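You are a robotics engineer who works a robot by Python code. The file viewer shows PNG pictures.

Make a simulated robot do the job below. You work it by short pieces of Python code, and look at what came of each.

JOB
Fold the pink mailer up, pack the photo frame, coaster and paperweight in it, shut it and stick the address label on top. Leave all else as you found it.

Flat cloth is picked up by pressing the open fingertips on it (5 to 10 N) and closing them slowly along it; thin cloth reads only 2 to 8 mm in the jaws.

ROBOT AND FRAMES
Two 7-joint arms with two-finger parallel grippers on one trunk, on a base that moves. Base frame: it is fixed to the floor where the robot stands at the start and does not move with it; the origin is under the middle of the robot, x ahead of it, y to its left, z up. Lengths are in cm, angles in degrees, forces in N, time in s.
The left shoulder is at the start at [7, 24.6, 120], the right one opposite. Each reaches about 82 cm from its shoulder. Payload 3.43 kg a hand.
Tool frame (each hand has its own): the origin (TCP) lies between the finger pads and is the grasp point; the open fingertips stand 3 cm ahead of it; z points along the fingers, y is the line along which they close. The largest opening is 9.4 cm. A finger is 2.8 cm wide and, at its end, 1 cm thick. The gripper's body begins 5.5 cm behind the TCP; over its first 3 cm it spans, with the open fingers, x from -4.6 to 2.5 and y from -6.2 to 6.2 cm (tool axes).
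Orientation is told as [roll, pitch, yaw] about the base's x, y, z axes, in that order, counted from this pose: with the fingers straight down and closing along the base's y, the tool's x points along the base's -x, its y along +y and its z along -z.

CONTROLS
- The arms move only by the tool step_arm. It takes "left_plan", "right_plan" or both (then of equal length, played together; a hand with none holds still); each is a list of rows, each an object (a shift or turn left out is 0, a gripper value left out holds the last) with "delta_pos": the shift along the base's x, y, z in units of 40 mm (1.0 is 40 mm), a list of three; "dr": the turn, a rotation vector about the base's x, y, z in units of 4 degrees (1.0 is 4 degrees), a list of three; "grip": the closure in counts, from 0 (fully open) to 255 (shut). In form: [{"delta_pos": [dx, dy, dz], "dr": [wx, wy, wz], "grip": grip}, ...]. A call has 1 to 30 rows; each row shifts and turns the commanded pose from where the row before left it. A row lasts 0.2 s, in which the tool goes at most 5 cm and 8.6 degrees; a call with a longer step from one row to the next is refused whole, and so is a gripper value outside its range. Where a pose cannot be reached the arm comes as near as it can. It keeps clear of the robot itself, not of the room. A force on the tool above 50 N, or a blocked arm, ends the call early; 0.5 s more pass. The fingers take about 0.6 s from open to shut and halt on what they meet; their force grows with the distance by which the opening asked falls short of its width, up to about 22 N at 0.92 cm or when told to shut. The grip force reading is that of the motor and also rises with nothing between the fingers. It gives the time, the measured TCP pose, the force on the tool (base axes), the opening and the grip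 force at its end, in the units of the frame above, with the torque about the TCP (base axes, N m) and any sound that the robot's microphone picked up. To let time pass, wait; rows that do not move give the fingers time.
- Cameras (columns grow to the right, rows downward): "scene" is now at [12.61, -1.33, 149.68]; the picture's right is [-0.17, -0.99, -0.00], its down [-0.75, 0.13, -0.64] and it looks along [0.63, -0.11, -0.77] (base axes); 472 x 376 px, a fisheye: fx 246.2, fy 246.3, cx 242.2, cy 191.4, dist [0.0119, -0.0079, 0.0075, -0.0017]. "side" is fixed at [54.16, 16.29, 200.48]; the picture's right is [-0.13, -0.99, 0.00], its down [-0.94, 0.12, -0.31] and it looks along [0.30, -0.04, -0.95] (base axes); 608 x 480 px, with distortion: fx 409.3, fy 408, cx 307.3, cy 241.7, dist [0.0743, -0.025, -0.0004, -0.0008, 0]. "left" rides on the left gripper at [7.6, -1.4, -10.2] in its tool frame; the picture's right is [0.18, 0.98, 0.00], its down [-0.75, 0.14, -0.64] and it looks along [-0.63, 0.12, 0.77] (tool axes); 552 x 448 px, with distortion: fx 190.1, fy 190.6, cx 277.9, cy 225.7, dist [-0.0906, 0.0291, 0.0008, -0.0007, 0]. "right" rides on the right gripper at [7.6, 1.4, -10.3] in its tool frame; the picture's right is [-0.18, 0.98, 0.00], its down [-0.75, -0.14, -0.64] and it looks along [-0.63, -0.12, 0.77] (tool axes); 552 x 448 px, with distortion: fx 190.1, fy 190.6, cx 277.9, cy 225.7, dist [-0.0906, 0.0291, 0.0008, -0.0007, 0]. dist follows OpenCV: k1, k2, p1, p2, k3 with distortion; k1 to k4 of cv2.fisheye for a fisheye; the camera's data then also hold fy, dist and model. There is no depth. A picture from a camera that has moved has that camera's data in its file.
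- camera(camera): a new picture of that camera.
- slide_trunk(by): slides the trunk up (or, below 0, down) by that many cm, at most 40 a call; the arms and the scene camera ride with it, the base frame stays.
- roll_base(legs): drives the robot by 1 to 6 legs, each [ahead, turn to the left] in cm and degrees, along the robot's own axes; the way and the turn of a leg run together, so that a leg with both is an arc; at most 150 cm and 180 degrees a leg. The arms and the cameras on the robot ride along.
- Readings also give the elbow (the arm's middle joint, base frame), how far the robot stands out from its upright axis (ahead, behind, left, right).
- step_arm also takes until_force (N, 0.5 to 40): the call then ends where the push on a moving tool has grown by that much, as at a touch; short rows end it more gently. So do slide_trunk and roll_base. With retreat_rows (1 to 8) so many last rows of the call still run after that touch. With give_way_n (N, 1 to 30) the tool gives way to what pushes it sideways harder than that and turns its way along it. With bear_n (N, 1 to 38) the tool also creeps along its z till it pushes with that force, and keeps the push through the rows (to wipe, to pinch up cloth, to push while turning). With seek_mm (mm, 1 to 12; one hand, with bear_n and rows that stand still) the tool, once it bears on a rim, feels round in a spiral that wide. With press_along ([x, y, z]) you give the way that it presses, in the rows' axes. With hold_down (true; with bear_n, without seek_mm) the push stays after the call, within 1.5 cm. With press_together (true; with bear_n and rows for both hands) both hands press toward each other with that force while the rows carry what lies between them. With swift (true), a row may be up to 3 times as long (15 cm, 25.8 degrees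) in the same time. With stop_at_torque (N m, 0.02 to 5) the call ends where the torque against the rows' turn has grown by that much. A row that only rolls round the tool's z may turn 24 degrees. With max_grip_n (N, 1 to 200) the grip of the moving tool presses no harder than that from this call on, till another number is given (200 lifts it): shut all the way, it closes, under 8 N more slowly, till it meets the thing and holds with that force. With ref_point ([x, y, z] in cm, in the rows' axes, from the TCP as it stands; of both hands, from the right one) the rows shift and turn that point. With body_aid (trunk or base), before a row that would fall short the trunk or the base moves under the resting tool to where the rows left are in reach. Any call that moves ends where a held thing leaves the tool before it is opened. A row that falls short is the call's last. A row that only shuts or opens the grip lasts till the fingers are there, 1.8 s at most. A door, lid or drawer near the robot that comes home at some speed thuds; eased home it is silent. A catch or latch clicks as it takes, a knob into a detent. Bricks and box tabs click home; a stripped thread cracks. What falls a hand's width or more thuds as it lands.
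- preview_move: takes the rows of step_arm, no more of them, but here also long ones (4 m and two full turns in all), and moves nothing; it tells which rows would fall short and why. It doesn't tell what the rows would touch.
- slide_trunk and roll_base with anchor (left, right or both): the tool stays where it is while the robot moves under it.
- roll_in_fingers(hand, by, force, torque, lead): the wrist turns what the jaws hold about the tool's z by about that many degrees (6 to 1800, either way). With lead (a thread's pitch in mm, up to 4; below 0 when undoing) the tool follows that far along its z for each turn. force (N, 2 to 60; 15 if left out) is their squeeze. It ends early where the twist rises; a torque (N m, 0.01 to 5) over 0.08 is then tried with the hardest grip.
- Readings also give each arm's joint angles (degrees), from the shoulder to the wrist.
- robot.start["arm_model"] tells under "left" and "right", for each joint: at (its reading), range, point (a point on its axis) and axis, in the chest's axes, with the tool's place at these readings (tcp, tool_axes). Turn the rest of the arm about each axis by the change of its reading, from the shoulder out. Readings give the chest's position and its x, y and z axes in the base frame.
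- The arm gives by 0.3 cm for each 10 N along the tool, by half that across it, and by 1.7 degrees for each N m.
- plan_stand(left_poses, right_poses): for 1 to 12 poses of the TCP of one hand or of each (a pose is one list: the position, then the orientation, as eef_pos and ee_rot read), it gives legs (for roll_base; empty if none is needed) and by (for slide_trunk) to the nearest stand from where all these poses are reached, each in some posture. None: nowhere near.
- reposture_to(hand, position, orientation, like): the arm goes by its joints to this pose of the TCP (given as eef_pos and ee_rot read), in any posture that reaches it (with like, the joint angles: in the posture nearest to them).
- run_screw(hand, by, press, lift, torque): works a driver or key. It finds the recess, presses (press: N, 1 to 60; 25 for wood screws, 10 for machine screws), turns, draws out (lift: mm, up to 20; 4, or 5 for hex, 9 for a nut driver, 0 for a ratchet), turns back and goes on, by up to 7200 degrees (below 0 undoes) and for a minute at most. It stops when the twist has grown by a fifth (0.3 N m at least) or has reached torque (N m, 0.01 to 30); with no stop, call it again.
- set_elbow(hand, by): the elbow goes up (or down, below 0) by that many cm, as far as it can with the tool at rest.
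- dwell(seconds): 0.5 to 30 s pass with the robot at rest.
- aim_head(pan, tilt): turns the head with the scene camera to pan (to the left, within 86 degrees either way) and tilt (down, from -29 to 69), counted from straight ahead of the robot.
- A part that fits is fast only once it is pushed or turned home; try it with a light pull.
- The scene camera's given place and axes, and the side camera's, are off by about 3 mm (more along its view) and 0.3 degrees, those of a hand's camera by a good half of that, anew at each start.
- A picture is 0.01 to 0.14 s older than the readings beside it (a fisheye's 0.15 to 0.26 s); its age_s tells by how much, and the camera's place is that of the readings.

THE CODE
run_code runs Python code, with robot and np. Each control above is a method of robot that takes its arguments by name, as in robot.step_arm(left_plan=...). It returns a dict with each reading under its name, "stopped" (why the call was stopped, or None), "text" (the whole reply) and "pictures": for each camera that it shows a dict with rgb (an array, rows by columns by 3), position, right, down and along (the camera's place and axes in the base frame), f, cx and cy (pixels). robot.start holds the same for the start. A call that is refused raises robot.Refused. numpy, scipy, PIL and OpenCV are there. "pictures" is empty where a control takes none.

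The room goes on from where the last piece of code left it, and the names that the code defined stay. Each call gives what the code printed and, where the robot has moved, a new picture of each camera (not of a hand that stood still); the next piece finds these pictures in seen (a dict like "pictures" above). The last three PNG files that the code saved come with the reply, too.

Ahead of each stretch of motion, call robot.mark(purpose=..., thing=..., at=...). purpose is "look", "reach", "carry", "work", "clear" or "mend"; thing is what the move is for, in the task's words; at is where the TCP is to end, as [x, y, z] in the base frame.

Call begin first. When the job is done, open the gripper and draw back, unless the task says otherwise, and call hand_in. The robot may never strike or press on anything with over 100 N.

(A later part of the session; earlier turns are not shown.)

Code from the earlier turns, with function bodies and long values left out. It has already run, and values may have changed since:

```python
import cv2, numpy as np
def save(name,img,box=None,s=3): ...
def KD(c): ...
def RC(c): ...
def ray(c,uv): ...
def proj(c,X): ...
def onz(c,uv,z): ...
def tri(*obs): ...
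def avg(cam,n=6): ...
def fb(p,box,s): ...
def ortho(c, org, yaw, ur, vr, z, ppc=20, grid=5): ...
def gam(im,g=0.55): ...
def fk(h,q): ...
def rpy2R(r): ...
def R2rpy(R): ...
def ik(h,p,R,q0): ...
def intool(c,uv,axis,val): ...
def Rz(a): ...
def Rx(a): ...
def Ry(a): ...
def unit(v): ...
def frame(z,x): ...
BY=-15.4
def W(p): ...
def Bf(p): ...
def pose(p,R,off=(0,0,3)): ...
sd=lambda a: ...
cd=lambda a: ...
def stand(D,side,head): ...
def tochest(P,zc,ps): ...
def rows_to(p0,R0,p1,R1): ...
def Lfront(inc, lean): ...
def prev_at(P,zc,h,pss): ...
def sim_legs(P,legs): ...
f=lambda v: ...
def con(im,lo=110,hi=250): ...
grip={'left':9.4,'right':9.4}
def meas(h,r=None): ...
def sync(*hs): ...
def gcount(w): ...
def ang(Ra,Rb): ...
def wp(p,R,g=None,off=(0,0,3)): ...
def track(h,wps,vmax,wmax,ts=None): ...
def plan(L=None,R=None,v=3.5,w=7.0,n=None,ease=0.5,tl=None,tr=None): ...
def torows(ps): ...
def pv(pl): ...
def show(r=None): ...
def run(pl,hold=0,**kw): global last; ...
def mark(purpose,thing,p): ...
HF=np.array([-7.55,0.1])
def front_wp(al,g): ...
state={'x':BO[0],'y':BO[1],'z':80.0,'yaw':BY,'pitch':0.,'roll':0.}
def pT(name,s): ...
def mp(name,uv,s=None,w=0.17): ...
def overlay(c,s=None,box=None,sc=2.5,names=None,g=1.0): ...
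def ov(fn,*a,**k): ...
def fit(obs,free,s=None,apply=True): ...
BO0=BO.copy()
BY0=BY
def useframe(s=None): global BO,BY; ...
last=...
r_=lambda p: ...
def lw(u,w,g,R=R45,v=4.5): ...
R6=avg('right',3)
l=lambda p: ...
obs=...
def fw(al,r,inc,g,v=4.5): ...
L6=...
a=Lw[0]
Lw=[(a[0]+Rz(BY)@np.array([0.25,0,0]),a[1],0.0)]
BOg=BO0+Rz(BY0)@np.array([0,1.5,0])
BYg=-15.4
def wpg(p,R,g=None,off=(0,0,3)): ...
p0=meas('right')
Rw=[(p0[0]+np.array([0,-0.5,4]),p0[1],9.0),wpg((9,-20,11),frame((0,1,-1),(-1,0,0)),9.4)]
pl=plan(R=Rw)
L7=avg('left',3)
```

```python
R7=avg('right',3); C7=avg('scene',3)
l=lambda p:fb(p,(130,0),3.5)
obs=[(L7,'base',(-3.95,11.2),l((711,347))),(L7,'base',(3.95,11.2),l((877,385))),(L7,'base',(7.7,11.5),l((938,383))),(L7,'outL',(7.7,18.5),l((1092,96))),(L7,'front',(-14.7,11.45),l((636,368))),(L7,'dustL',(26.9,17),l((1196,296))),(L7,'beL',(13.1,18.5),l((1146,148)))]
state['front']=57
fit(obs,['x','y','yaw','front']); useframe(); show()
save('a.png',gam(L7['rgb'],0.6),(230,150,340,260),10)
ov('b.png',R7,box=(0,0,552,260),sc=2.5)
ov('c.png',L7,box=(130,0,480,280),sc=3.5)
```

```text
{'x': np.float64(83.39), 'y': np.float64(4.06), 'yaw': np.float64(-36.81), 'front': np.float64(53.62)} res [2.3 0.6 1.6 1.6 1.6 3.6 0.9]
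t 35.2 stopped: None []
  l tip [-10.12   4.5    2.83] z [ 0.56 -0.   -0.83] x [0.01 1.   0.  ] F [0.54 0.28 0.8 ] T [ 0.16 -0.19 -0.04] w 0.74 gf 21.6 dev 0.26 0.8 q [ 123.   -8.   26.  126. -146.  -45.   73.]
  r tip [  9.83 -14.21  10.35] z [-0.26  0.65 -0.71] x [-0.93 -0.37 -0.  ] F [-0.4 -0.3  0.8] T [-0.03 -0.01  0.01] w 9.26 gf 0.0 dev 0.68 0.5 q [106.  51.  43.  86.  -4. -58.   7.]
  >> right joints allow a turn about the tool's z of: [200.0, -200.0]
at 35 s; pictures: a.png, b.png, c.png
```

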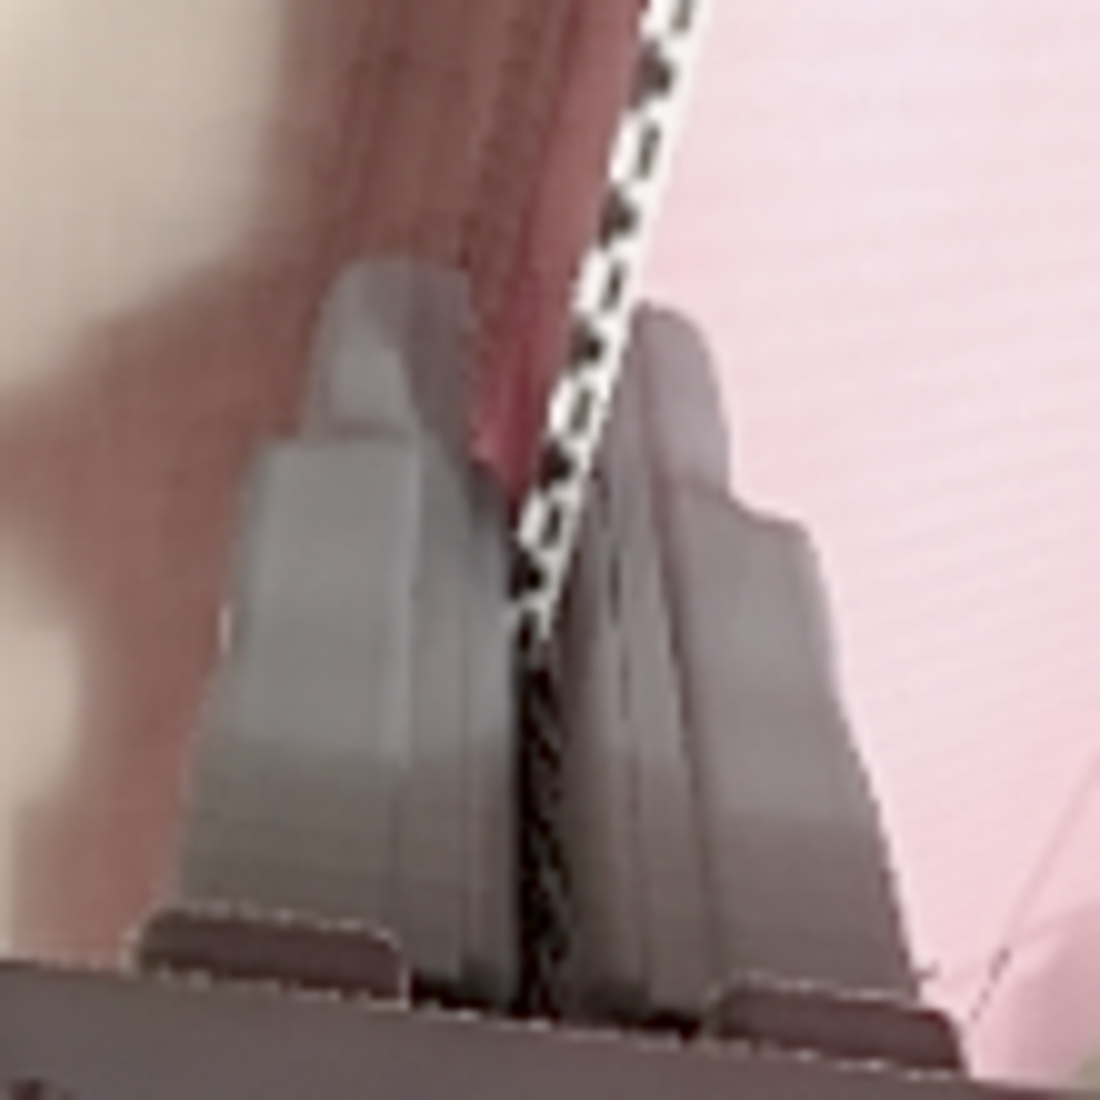

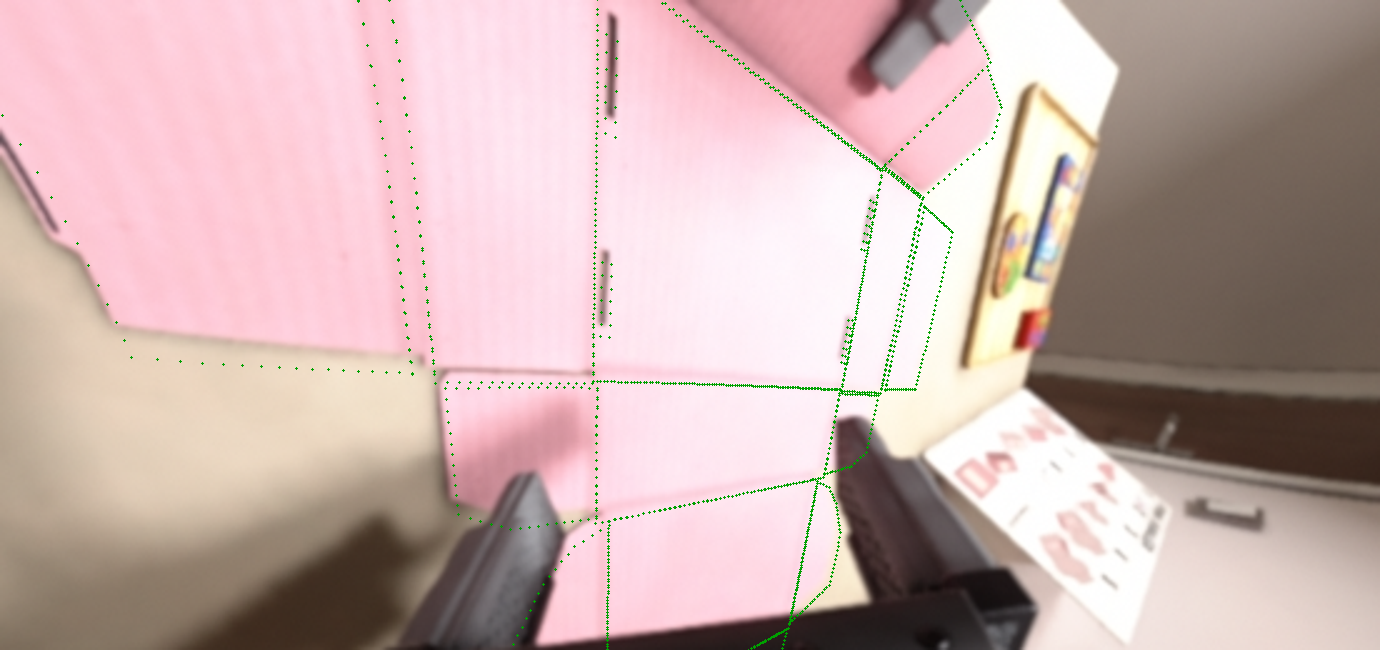

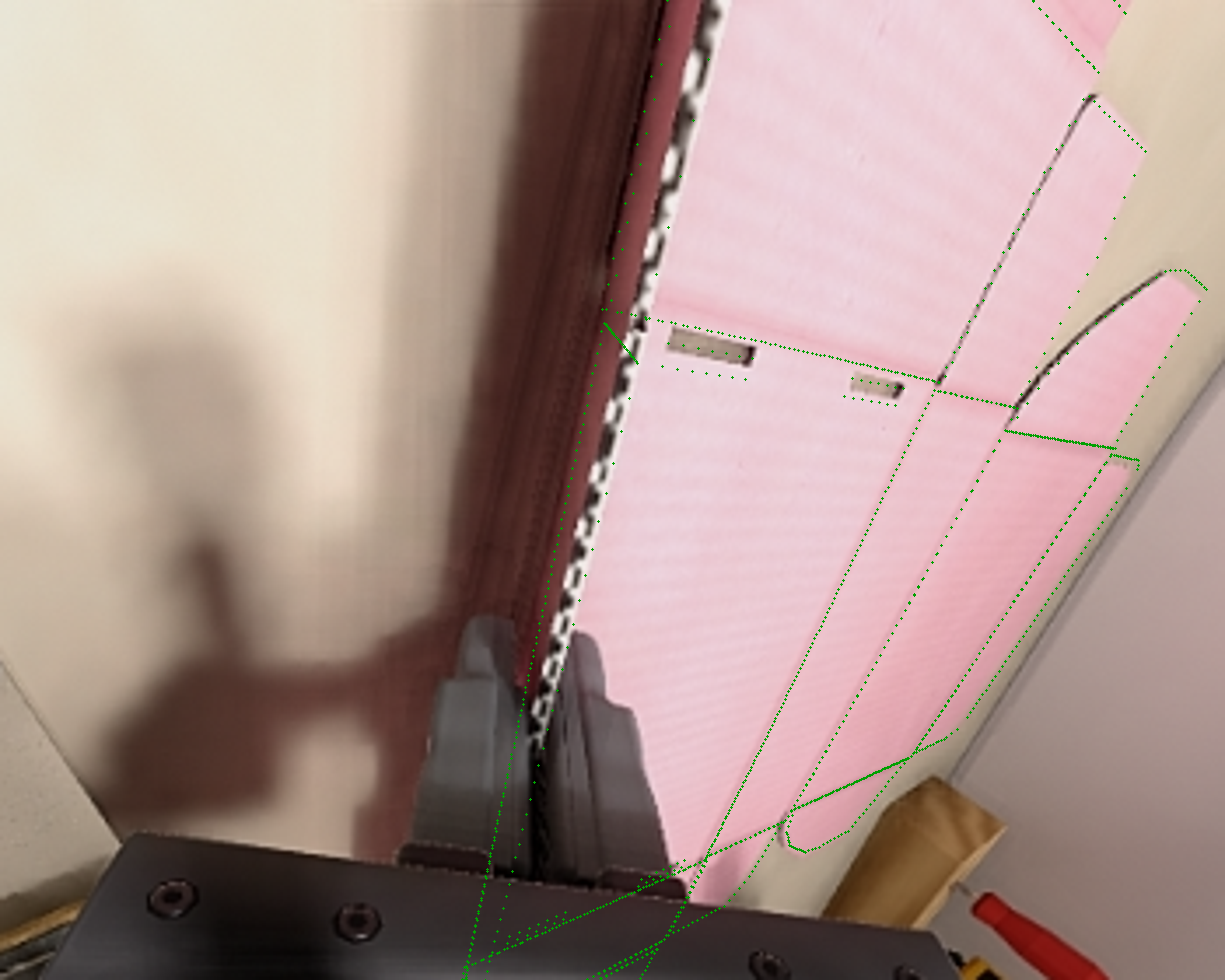

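```python
GR={}
def attach(h,name,s=None,ps=None):
    R,t=pT(name,s or state); p,Rt=ps or meas(h); GR[h]=(name,R.T@(p-t),R.T@Rt)
def held(h,s,g=None):
    n,p,Rt=GR[h]; R,t=pT(n,s); return (R@p+t,R@Rt,g)
def lerp(a,b,t): return {k:a[k]+(b[k]-a[k])*t for k in a}
c_=W((-0.15,0,0)); state.update(x=c_[0],y=c_[1],yaw=-37.0,front=55.5); sync('left'); attach('left','front')
s0=dict(state); s1=dict(state,x=BOg[0],y=BOg[1],yaw=BYg,front=113,z=80.3)
Lw=[]
for t in np.linspace(0,1,8)[1:]:
    s=lerp(s0,s1,t); s['z']=80+0.3*min(1,t*4); Lw.append(held('left',s))
pl=plan(Lw,v=2,w=5.5)
if pv(pl):
    mark('work','fold the front wall of the pink mailer up',Lw[-1][0]); run(pl,hold=3)
    state.update(s1); useframe(); show()
    L8=avg('left',3); ov('a.png',L8,box=(100,0,552,300),sc=3); ov('b.png',avg('side',2),box=(220,150,440,360),sc=5)
```

```text
preview(12 rows): every row is in reach
t 38.8 stopped: None []
  l tip [-13.54   3.09   3.7 ] z [-0.37 -0.15 -0.92] x [-0.36  0.93 -0.01] F [1.22 0.04 1.2 ] T [ 0.17 -0.18 -0.04] w 0.69 gf 21.6 dev 0.22 0.1 q [107.   8.  42.  92. -24. -68. -20.]
  r tip [  9.85 -14.17  10.32] z [-0.26  0.65 -0.71] x [-0.93 -0.37 -0.  ] F [ 0.74 -0.82 -0.2 ] T [-0.02 -0.02  0.01] w 9.26 gf 0.0 dev 0.70 0.4 q [106.  51.  43.  86.  -4. -58.   7.]
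  >> left joints allow a turn about the tool's z of: [210.0, -160.0]
t 38.8 stopped: None []
  l tip [-6.52  4.41  3.7 ] z [-0.4  -0.   -0.92] x [ 0.    1.   -0.01] F [ 1.15 -0.41  1.2 ] T [ 0.1  -0.23 -0.04] w 0.69 gf 21.6 dev 0.22 0.1 q [107.   8.  42.  92. -24. -68. -20.]
  r tip [  8.96 -20.2   10.32] z [-0.    0.7  -0.71] x [-1.   -0.01 -0.  ] F [ 0.39 -1.03 -0.2 ] T [-0.03 -0.01  0.01] w 9.26 gf 0.0 dev 0.70 0.4 q [106.  51.  43.  86.  -4. -58.   7.]
  >> left joints allow a turn about the tool's z of: [210.0, -160.0]
at 39 s; pictures: scene, left, side, a.png, b.png
```

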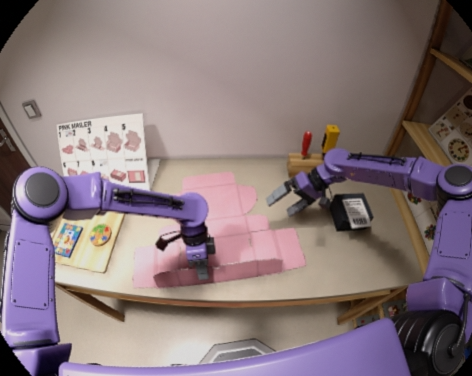

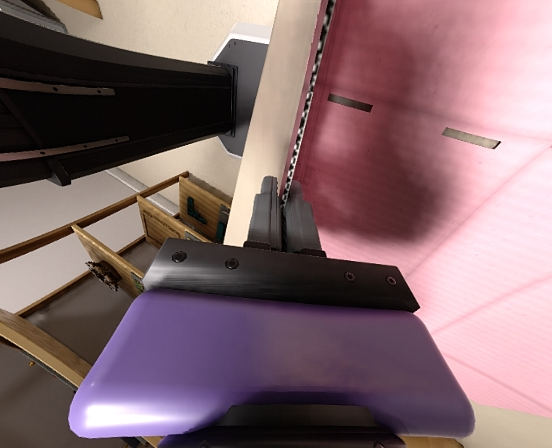

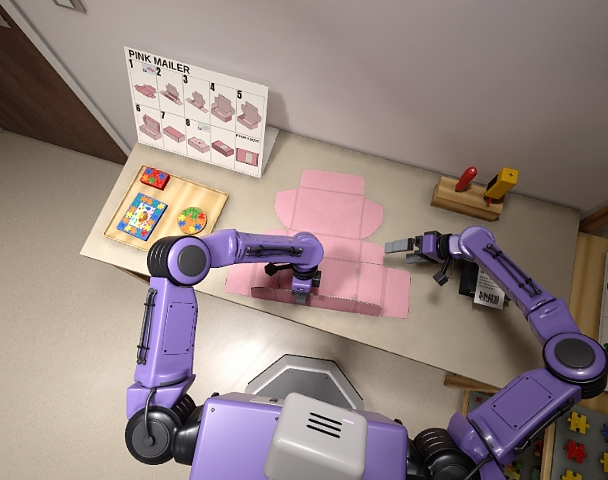

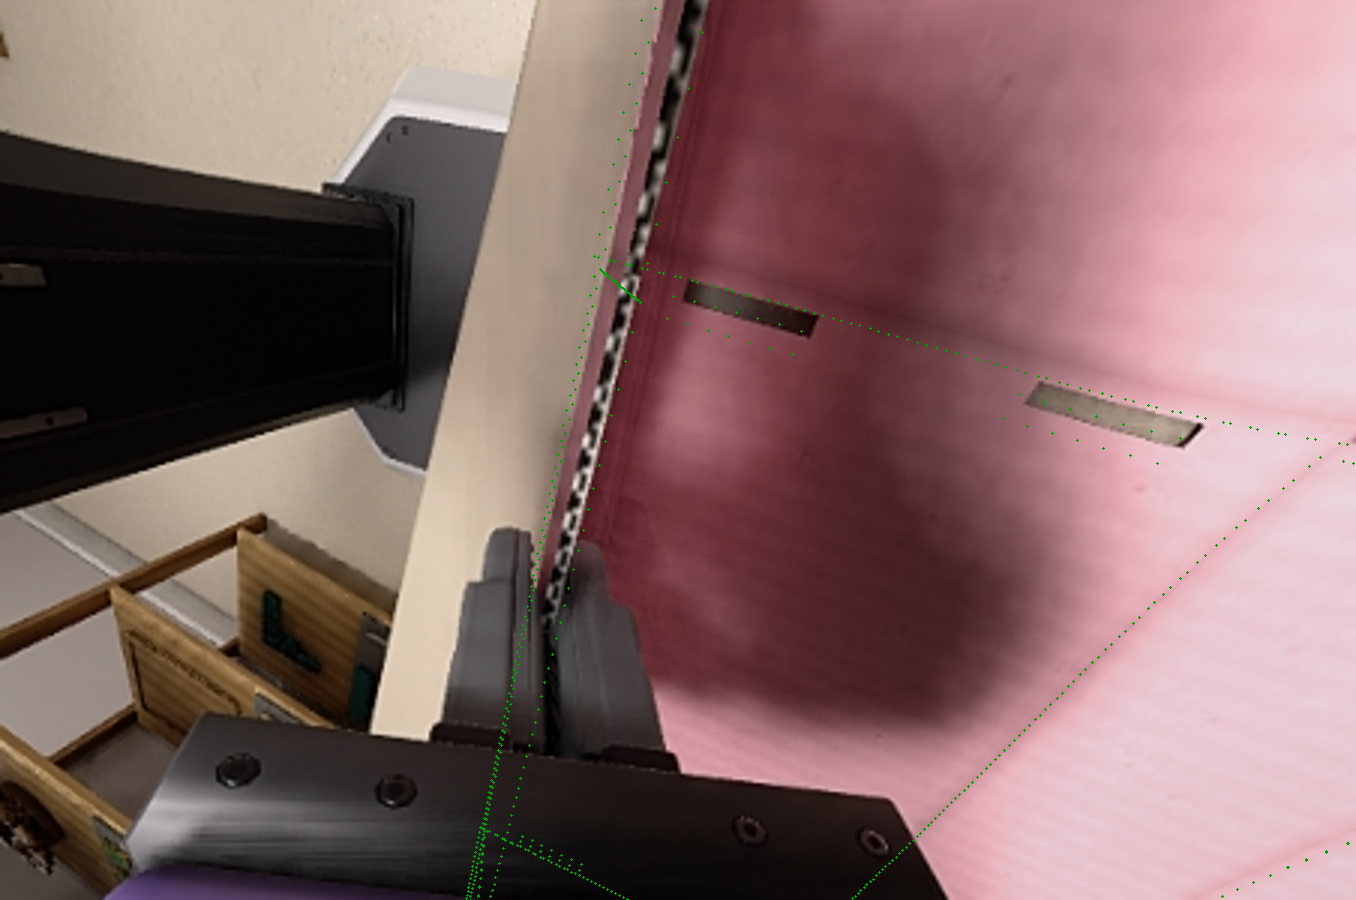

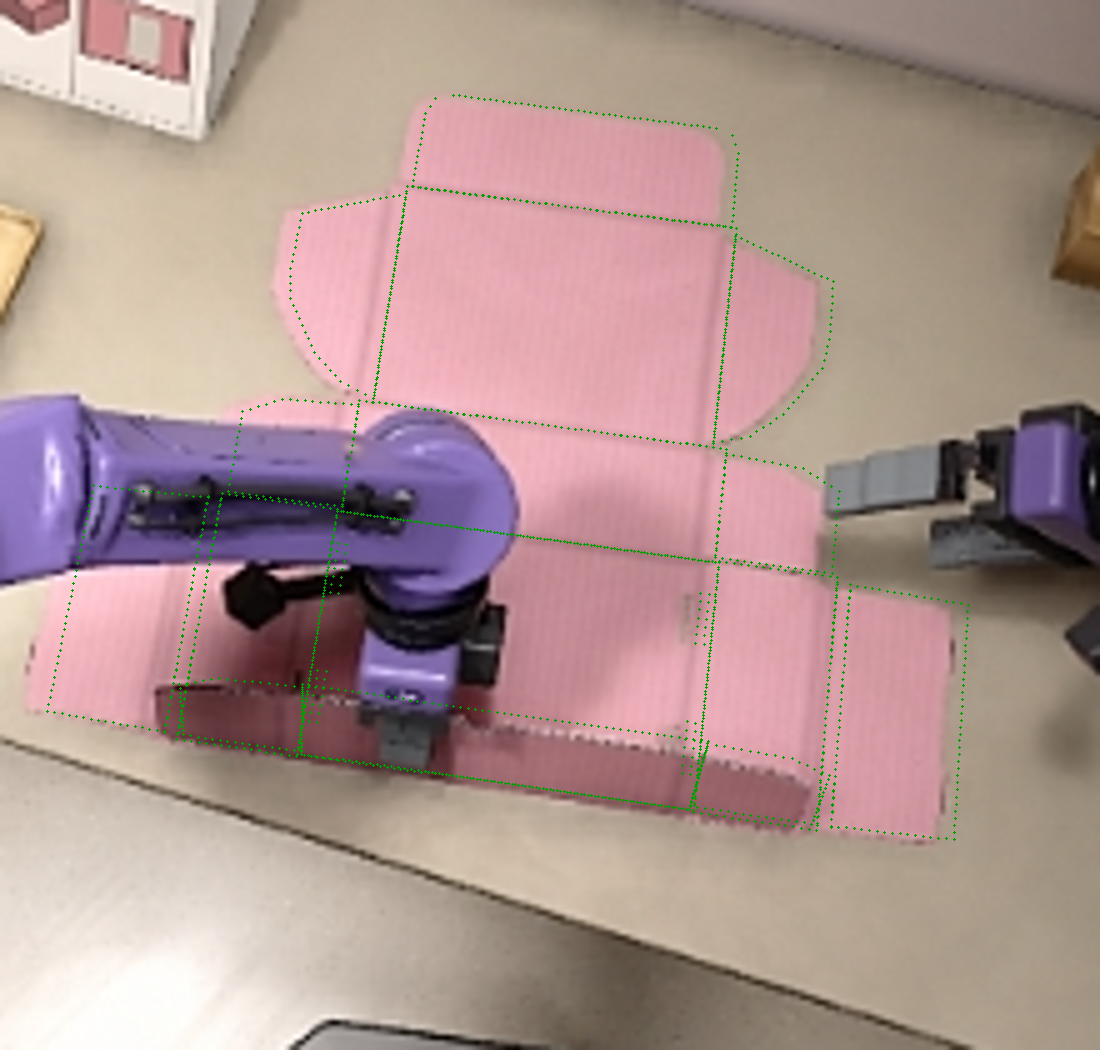

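```python
def chest():
    return np.array(last['chest position']),np.array(last['chest axes']).T
OBS={'disp':(np.array([73.6,-39.2,84]),-21,np.array([5.5,6.5,4])),'block':(np.array([98.8,-39.3,83.8]),-22,np.array([3.5,10,3.8])),'red':(np.array([100.9,-34.7,93]),0,np.array([1.5,1.5,7])),'yel':(np.array([96.7,-42.3,95]),-22,np.array([2.2,2.2,8])),'card':(np.array([126,43,95]),-23.5,np.array([3,22,15]))}
def dbox(p,o):
    d=np.abs((p-o[0])@Rz(o[1]))-o[2]; return np.linalg.norm(np.maximum(d,0),axis=-1)
def handpts(h,g):
    P=[(x,s*y,z,0) for x in(-1.4,1.4) for s in(-1,1) for y,z in((g/2,3),(g/2+1,3),(g/2+1.3,0))]
    P+=[(x,s*max(4.8,g/2+1.5),z,0) for x in(-2.5,2.5) for s in(-1,1) for z in(-5.5,-10)]
    P+=[(-6.1,s*2,z,0) for s in(-1,1) for z in(-6.5,-10)]+[(8.0,-1.4 if h=='left' else 1.4,-11,2.4),(0,0,-13,4.2)]
    return np.array(P,float)
def check(pl,step=2):
    cp,cR=chest()
    for h,ps in pl.items():
        q=np.array(last[h+'_joint angles']); mn={}; worst=0
        for p,R,g in ps[::step]+[ps[-1]]:
            q,e,a=ik(h,(p-cp)@cR,cR.T@R,q); worst=max(worst,e); J=fk(h,q)[2]@cR.T+cp
            H=handpts(h,g); X=np.r_[H[:,:3]@R.T+p,[J[5]],[J[5]+(J[3]-J[5])*t for t in(.25,.5,.75,1)]]; r=np.r_[H[:,3],6.5,5.5,5.5,5.5,6.5]
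            mn['table']=min(mn.get('table',99),(X[:,2]-r-80).min())
            for k,o in OBS.items(): mn[k]=min(mn.get(k,99),(dbox(X,o)-r).min())
        print(h,'ikerr %.1f'%worst,'q',q.round(0),{k:round(float(v),1) for k,v in mn.items() if v<8})
state['z']=80.15; c_=W((0.2,0.2,0)); state.update(x=c_[0],y=c_[1]); sync('left'); attach('left','front')
print(GR['left'][1],GR['left'][2])
c_=BOg+Rz(BYg)@np.array([-3,3.5,0])
sA=dict(state,x=c_[0],y=c_[1],z=86.3,roll=-12,pitch=8.5,front=96,back=4)
for n,p in [('inL',(7,26.7)),('inL',(-7,26.7)),('dustL',(24,17)),('tuck',(36,10)),('dustR',(20,-13)),('feL',(-8,18))]: print(n,mp(n,p,sA)[0][2]-80)
def onpanel(n,s,tip,z,x,g,w=-0.2):
    R,t=pT(n,s); Rt=R@frame(z,x); return (R@np.array([tip[0],tip[1],w])+t-3*Rt[:,2],Rt,g)
Lw=[held('left',lerp(state,sA,t)) for t in (0.5,1)]
Rw=[onpanel('dustR',sA,(20,-20.5),(0,1,-.15),(-1,0,0),7.0,0.3)]
pl=plan(Lw,Rw); pv(pl); check(pl)
Rw+=[onpanel('dustR',sA,(20,-11.5),(0,1,0),(-1,0,0),7.0)]
attach('right','lid',sA,Rw[-1][:2])
sB=dict(state,x=c_[0],y=c_[1],z=80.3,front=95,back=35)
Rw+=[held('right',sB,0)]+[held('right',dict(sB,back=b),0) for b in (60,90,113)]
pl=plan(R=Rw); pv(pl); check(pl)
```

```text
[-14.06   4.22  -0.46] [[ 0.    0.01  1.  ]
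 [ 1.   -0.01 -0.  ]
 [ 0.01  1.   -0.01]]
inL -0.06047382655953015
inL 2.008857929255015
dustL 0.5380063536015314
tuck 1.0178016953982052
dustR 7.026711959177547
feL 4.207868559175196
preview(4 rows): every row is in reach
left ikerr 0.0 q [123.  29.  39. 120. -38. -51. -22.] {'table': 3.3}
right ikerr 0.0 q [ 73.  25.  67.  27.  31. -99.   9.] {'table': 4.4, 'disp': 4.5, 'block': 6.2, 'red': 5.5, 'yel': 4.5}
preview(26 rows): right hand would fall short: row 8 (row 8: the arm is stretched; short by 2.8 cm and 3.0 degrees; another posture of the arm reaches the last pose; with body_aid the robot looks for a place from which the rows are in reach)
right ikerr 8.6 q [  52.    6.  125.    4.   27. -150.  -87.] {'table': -3.8, 'disp': 4.3, 'block': 5.4, 'red': 5.1, 'yel': 5.1}
at 39 s; pictures: scene, side
```

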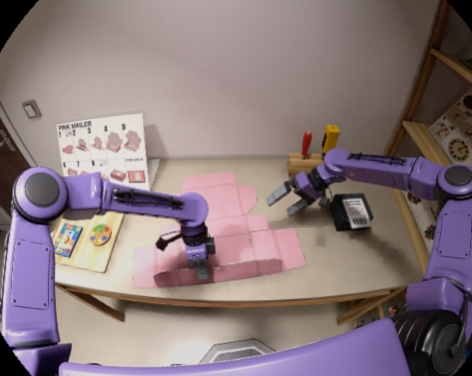

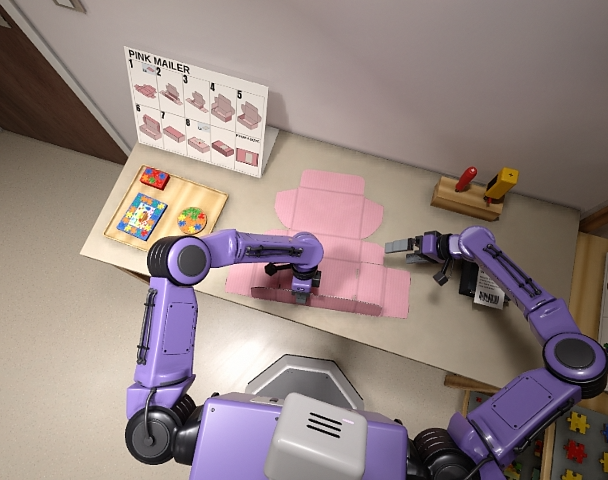

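```python
def check(pl,step=2,dz=0,verbose=False):
    cp,cR=chest(); cp=cp+np.array([0,0,dz])
    for h,ps in pl.items():
        q=np.array(last[h+'_joint angles']); mn={}; worst=0; Q=[]
        for p,R,g in ps[::step]+[ps[-1]]:
            q,e,a=ik(h,(p-cp)@cR,cR.T@R,q); worst=max(worst,e); J=fk(h,q)[2]@cR.T+cp; Q.append(q)
            H=handpts(h,g); X=np.r_[H[:,:3]@R.T+p,[J[5]],[J[5]+(J[3]-J[5])*t for t in(.25,.5,.75,1)]]; r=np.r_[H[:,3],6.5,5.5,5.5,5.5,6.5]
            mn['table']=min(mn.get('table',99),(X[:,2]-r-80).min())
            for k,o in OBS.items(): mn[k]=min(mn.get(k,99),(dbox(X,o)-r).min())
            if verbose: print('   ',q.round(0),round(e,1),'tab %.1f'%(X[:,2]-r-80).min())
        print(h,'ikerr %.1f'%worst,'q',q.round(0),'q4',np.min(Q,0)[3].round(0),np.max(Q,0)[3].round(0),{k:round(float(v),1) for k,v in mn.items() if v<8})
sA=dict(sA,dustR=5)
Rw=[onpanel('dustR',sA,(20,-20.5),(0,1,-.15),(-1,0,0),7.0,0.3),onpanel('dustR',sA,(20,-11.5),(0,1,0),(-1,0,0),7.0)]
attach('right','dustR',sA,Rw[-1][:2])
sB=dict(state,x=c_[0],y=c_[1],z=80.3,front=95,back=35,dustR=14)
Rw+=[held('right',sB,0)]+[held('right',dict(sB,back=b),0) for b in (60,90,113)]
for dz in (-8,):
    check(plan(R=Rw),dz=dz,verbose=True); check(plan(Lw),dz=dz)
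```

```text
[119.  53.  42.  91.  -4. -64.  18.] 0.0 tab 7.0
    [106.  46.  50.  74.   9. -72.  13.] 0.0 tab 6.4
    [ 92.  36.  58.  54.  23. -85.  12.] 0.0 tab 5.5
    [ 85.  30.  62.  50.  27. -81.   7.] 0.0 tab 2.8
    [ 82.  31.  65.  55.  27. -74.  -6.] 0.0 tab 2.8
    [ 81.  37.  69.  65.  23. -64. -25.] 0.0 tab 3.8
    [ 78.  44.  74.  74.  21. -57. -45.] 0.0 tab 3.9
    [ 76.  51.  79.  86.  17. -49. -64.] 0.0 tab 4.2
    [ 71.  58.  85.  96.  16. -44. -83.] 0.0 tab 3.8
    [  63.   63.   91.  104.   17.  -41. -102.] 0.0 tab 3.0
    [  56.   66.   96.  109.   20.  -41. -120.] 0.0 tab 2.1
    [  50.   67.   99.  111.   22.  -43. -134.] 0.0 tab 1.1
    [  45.   68.  101.  113.   24.  -45. -145.] 0.0 tab 0.3
    [  45.   68.  101.  113.   24.  -45. -145.] 0.0 tab 0.3
right ikerr 0.0 q [  45.   68.  101.  113.   24.  -45. -145.] q4 50.0 113.0 {'table': 0.3, 'disp': 5.6, 'block': 6.1, 'red': 5.5, 'yel': 5.1}
left ikerr 0.0 q [133.  34.  44. 123. -27. -64. -18.] q4 98.0 123.0 {'table': 3.3}
at 39 s; pictures: none, as the robot has not moved
```

```python
mark('reach','lid of the pink mailer',Rw[0][0])
last=robot.slide_trunk(by=-8,anchor='both'); show(); sync()
pl=plan(Lw,Rw[:1],n=8)
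if pv(pl):
    run(pl); state.update(sA); state['dustR']=0
    print(last['right_elbow'],last['chest position'])
    R9=avg('right',3); L9=avg('left',3); C9=avg('scene',3)
    ov('a.png',R9,box=(0,0,552,300),sc=2.5); ov('b.png',L9,box=(100,0,552,300),sc=3); ov('c.png',C9,box=(110,140,370,310),sc=5)
```

```text
t 40.7 stopped: None []
  l tip [-6.54  4.42  3.76] z [-0.4  -0.   -0.91] x [ 0.    1.   -0.01] F [0.45 0.64 1.2 ] T [ 0.07 -0.2   0.03] w 0.69 gf 22.3 dev 0.05 0.1 q [117.  12.  46.  98. -18. -76. -16.]
  r tip [  8.92 -20.14  10.44] z [-0.    0.7  -0.71] x [-1.   -0.01 -0.  ] F [ 0.26 -0.55  0.3 ] T [-0.02 -0.01  0.02] w 9.26 gf 0.0 dev 0.57 0.4 q [118.  54.  43.  91.  -6. -64.  18.]
preview(8 rows): every row is in reach
t 43.0 stopped: None []
  l tip [-10.     8.46  10.13] z [-0.27 -0.21 -0.94] x [-0.03  0.98 -0.21] F [-0.44  0.09 -0.3 ] T [ 0.14 -0.14 -0.07] w 0.71 gf 22.1 dev 0.32 0.4 q [132.  34.  44. 122. -26. -65. -19.]
  r tip [ 17.45 -16.03   9.2 ] z [-0.05  0.9  -0.43] x [-1.   -0.02  0.09] F [-0.57 -0.57 -0.6 ] T [-0.02 -0.01  0.  ] w 6.96 gf 0.1 dev 0.36 0.3 q [ 91.  36.  59.  52.  25. -86.  13.]
  >> left joints allow a turn about the tool's z of: [230.0, -240.0]
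  >> right joints allow a turn about the tool's z of: [170.0, -200.0]
[57.02, -26.18, 110.97] [36.11, 19.97, 112.08]
at 43 s; pictures: scene, right, left, side, a.png, b.png, c.png
```

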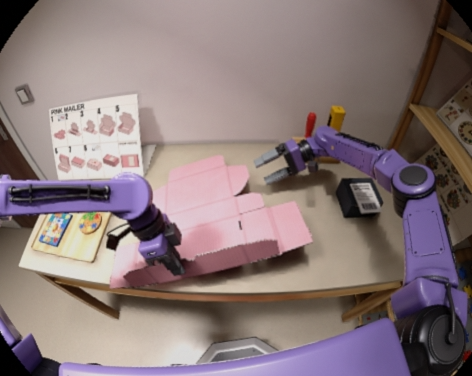

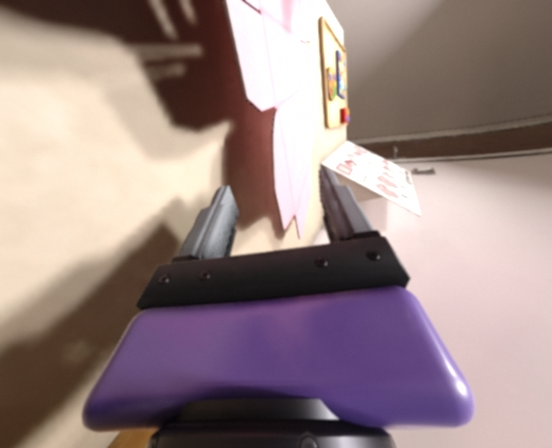

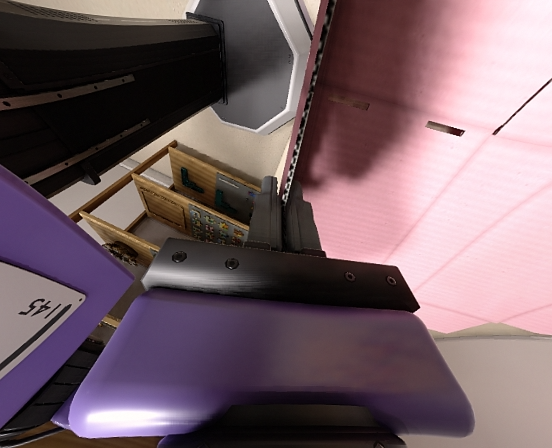

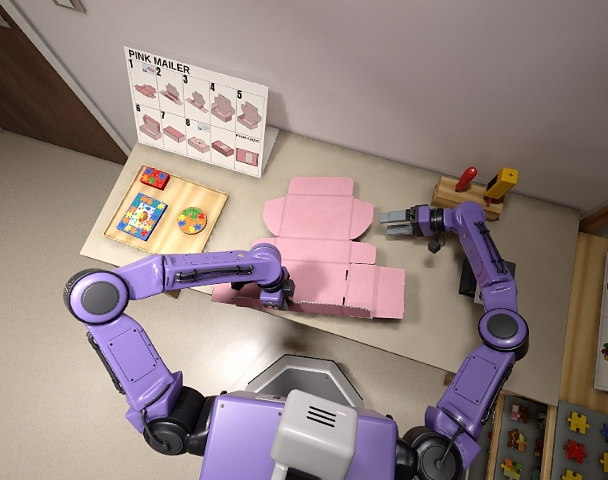

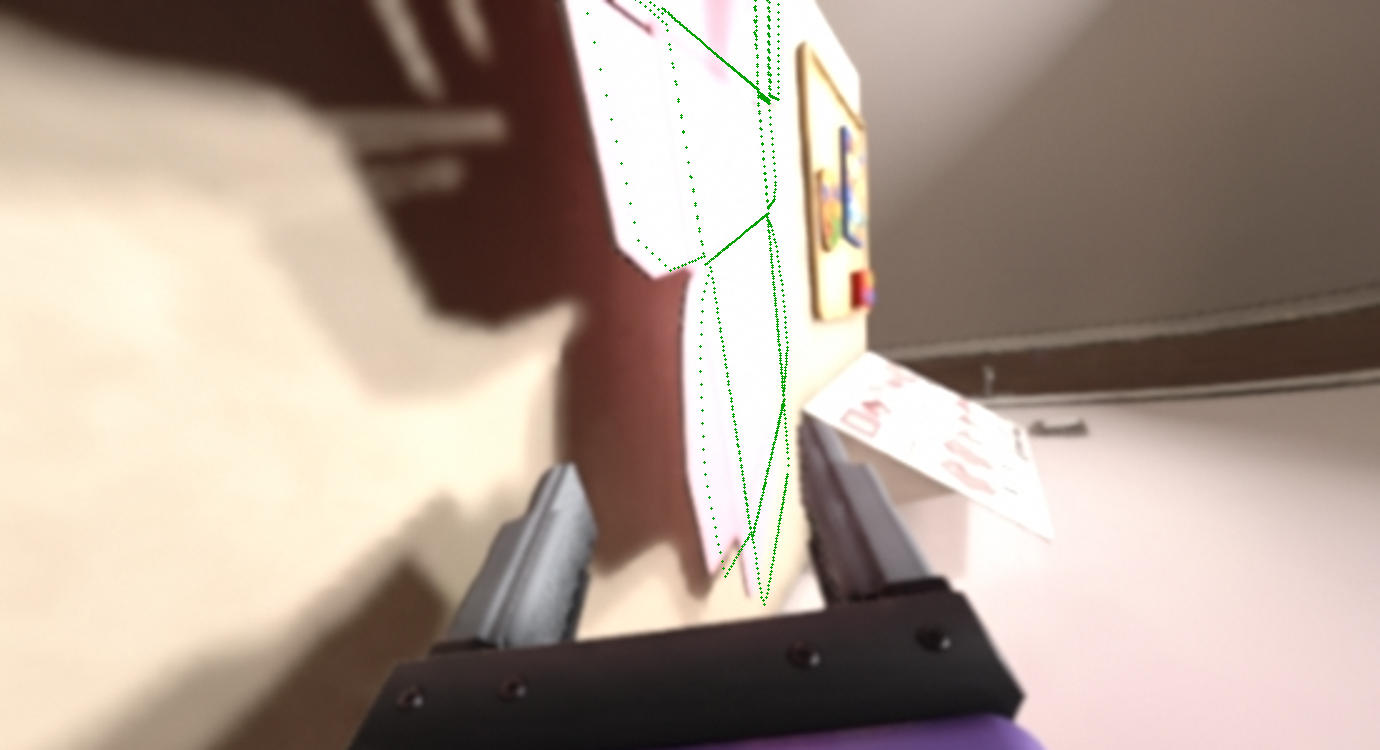

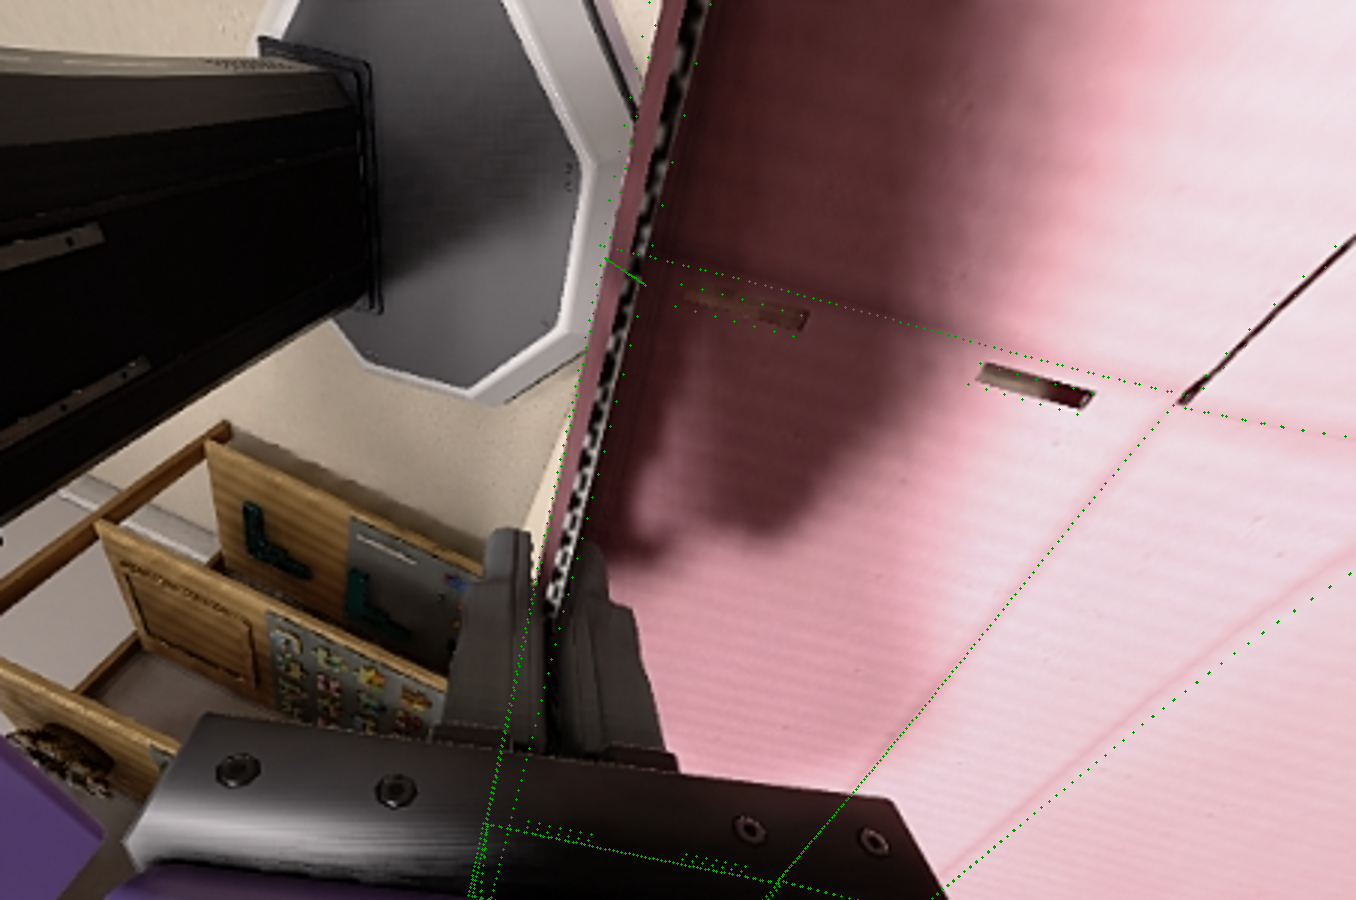

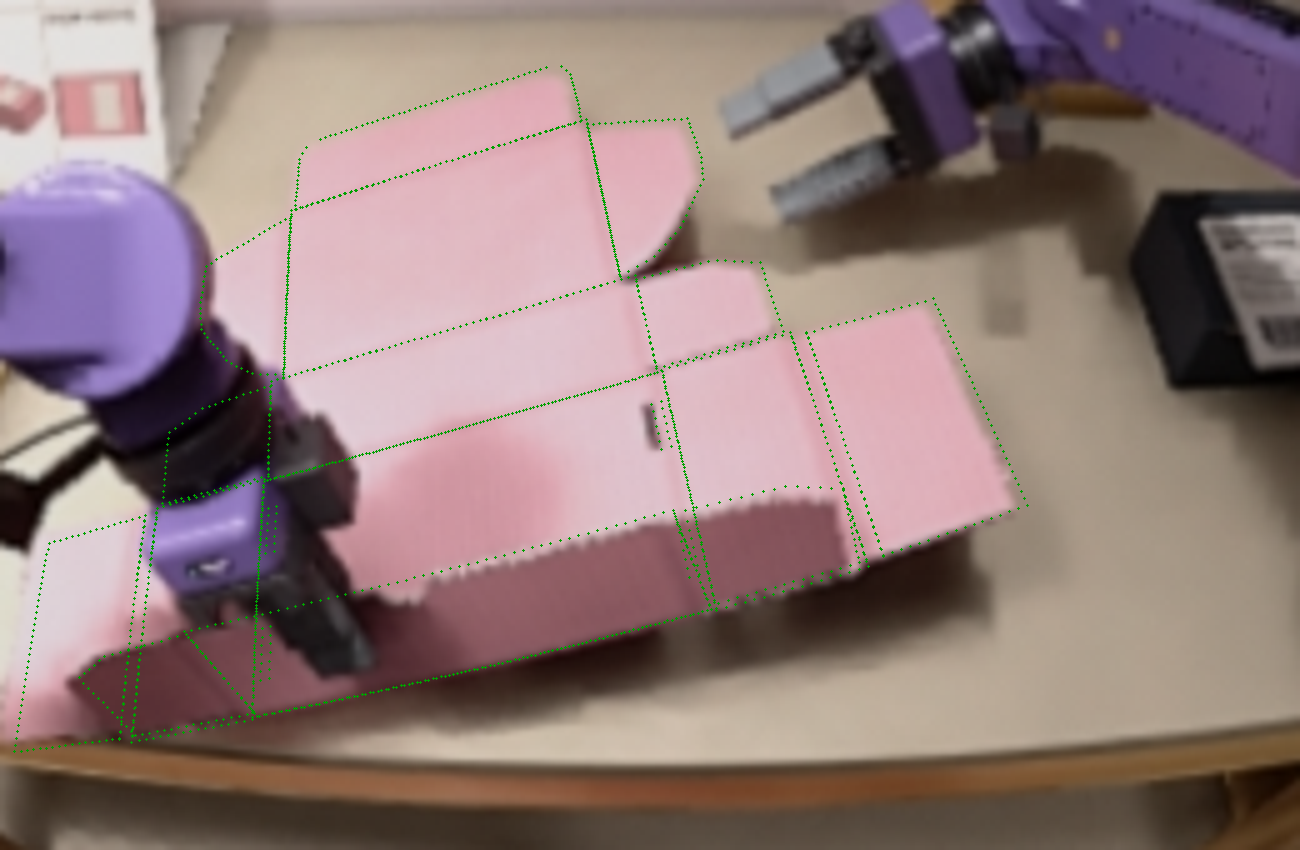

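```python
r_=lambda p:fb(p,(0,0),2.5); l=lambda p:fb(p,(100,0),3); c=lambda p:fb(p,(110,140),5)
obs=[(R9,'beR',(13.1,-18.5),r_((618,245))),(R9,'beR',(14.25,-16.2),r_((655,277))),(R9,'dustR',(26.9,-17),r_((710,573))),(R9,'back',(7.7,-11.5),r_((655,33))),(R9,'lid',(29.5,-10.6),r_((736,540))),
 (L9,'base',(3.95,11.2),l((1036,385))),(L9,'base',(7.7,11.5),l((1182,402))),(L9,'base',(-2.4,11.2),l((804,322))),(L9,'front',(-14.7,11.45),l((636,283))),
 (C9,'base',(3.95,-11.2),c((652,425))),(C9,'inR',(7.05,-26.7),c((928,300))),(C9,'inR',(-7.05,-26.7),c((1017,508))),(C9,'dustR',(26.9,-17),c((684,122))),(C9,'lid',(29.75,10.4),c((293,212)))]
fit(obs,['x','y','z','yaw','pitch','roll','back','lid','front'])
sync()
sG=dict(state,dustR=6)
Rw=[onpanel('dustR',sG,(20,-16.5),(0,1,-.05),(-1,0,0),5.0,0),onpanel('dustR',sG,(20,-11.5),(0,1,0),(-1,0,0),3.0)]
pl=plan(R=Rw,v=2.5); check(pl)
if pv(pl):
    mark('reach','lid of the pink mailer',Rw[-1][0]); run(pl)
    run(plan(R=[Rw[-1][:2]+(0,)],n=2,ease=0),hold=2)
    state['dustR']=6
    R9=avg('right',3); ov('a.png',R9,box=(0,0,552,300),sc=2.5); ov('c.png',avg('scene',2),box=(110,140,370,310),sc=5)
```

```text
{'x': np.float64(77.67), 'y': np.float64(12.8), 'z': np.float64(86.04), 'yaw': np.float64(-15.48), 'pitch': np.float64(9.01), 'roll': np.float64(-11.55), 'back': np.float64(3.03), 'lid': np.float64(0.67), 'front': np.float64(93.13)} res [2.2 0.6 1.8 2.  1.4 1.2 0.1 1.2 0.3 2.4 1.  1.5 1.2 0.9]
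right ikerr 0.0 q [ 82.  27.  63.  49.  30. -80.   5.] q4 49.0 51.0 {'table': 3.3, 'disp': 6.1, 'block': 5.5, 'red': 5.3, 'yel': 5.0}
preview(4 rows): every row is in reach
t 44.4 stopped: None []
  l tip [-9.97  8.45 10.12] z [-0.26 -0.21 -0.94] x [-0.03  0.98 -0.21] F [ 0.42 -0.4   0.6 ] T [ 0.14 -0.12 -0.05] w 0.71 gf 21.9 dev 0.02 0.1 q [132.  34.  44. 122. -26. -64. -19.]
  r tip [17.35 -7.73  5.78] z [-0.04  0.95 -0.3 ] x [-1.   -0.01  0.09] F [ 0.26 -0.55  0.  ] T [0.02 0.06 0.  ] w 3.01 gf 0.0 dev 0.03 0.3 q [ 82.  28.  63.  49.  30. -79.   5.]
  >> right joints allow a turn about the tool's z of: [170.0, -190.0]
t 45.7 stopped: None []
  l tip [-9.98  8.44 10.13] z [-0.26 -0.21 -0.94] x [-0.03  0.98 -0.21] F [ 0.48 -0.6   0.6 ] T [ 0.15 -0.17 -0.01] w 0.71 gf 22.0 dev 0.02 0.1 q [132.  34.  44. 122. -26. -64. -19.]
  r tip [17.35 -7.71  5.76] z [-0.04  0.95 -0.3 ] x [-1.   -0.01  0.09] F [-0.22  1.18  1.1 ] T [ 0.06 -0.03  0.01] w 0.66 gf 21.7 dev 0.03 0.2 q [ 82.  28.  63.  49.  30. -79.   5.]
  >> right joints allow a turn about the tool's z of: [170.0, -190.0]
at 46 s; pictures: scene, right, side, a.png, c.png
```

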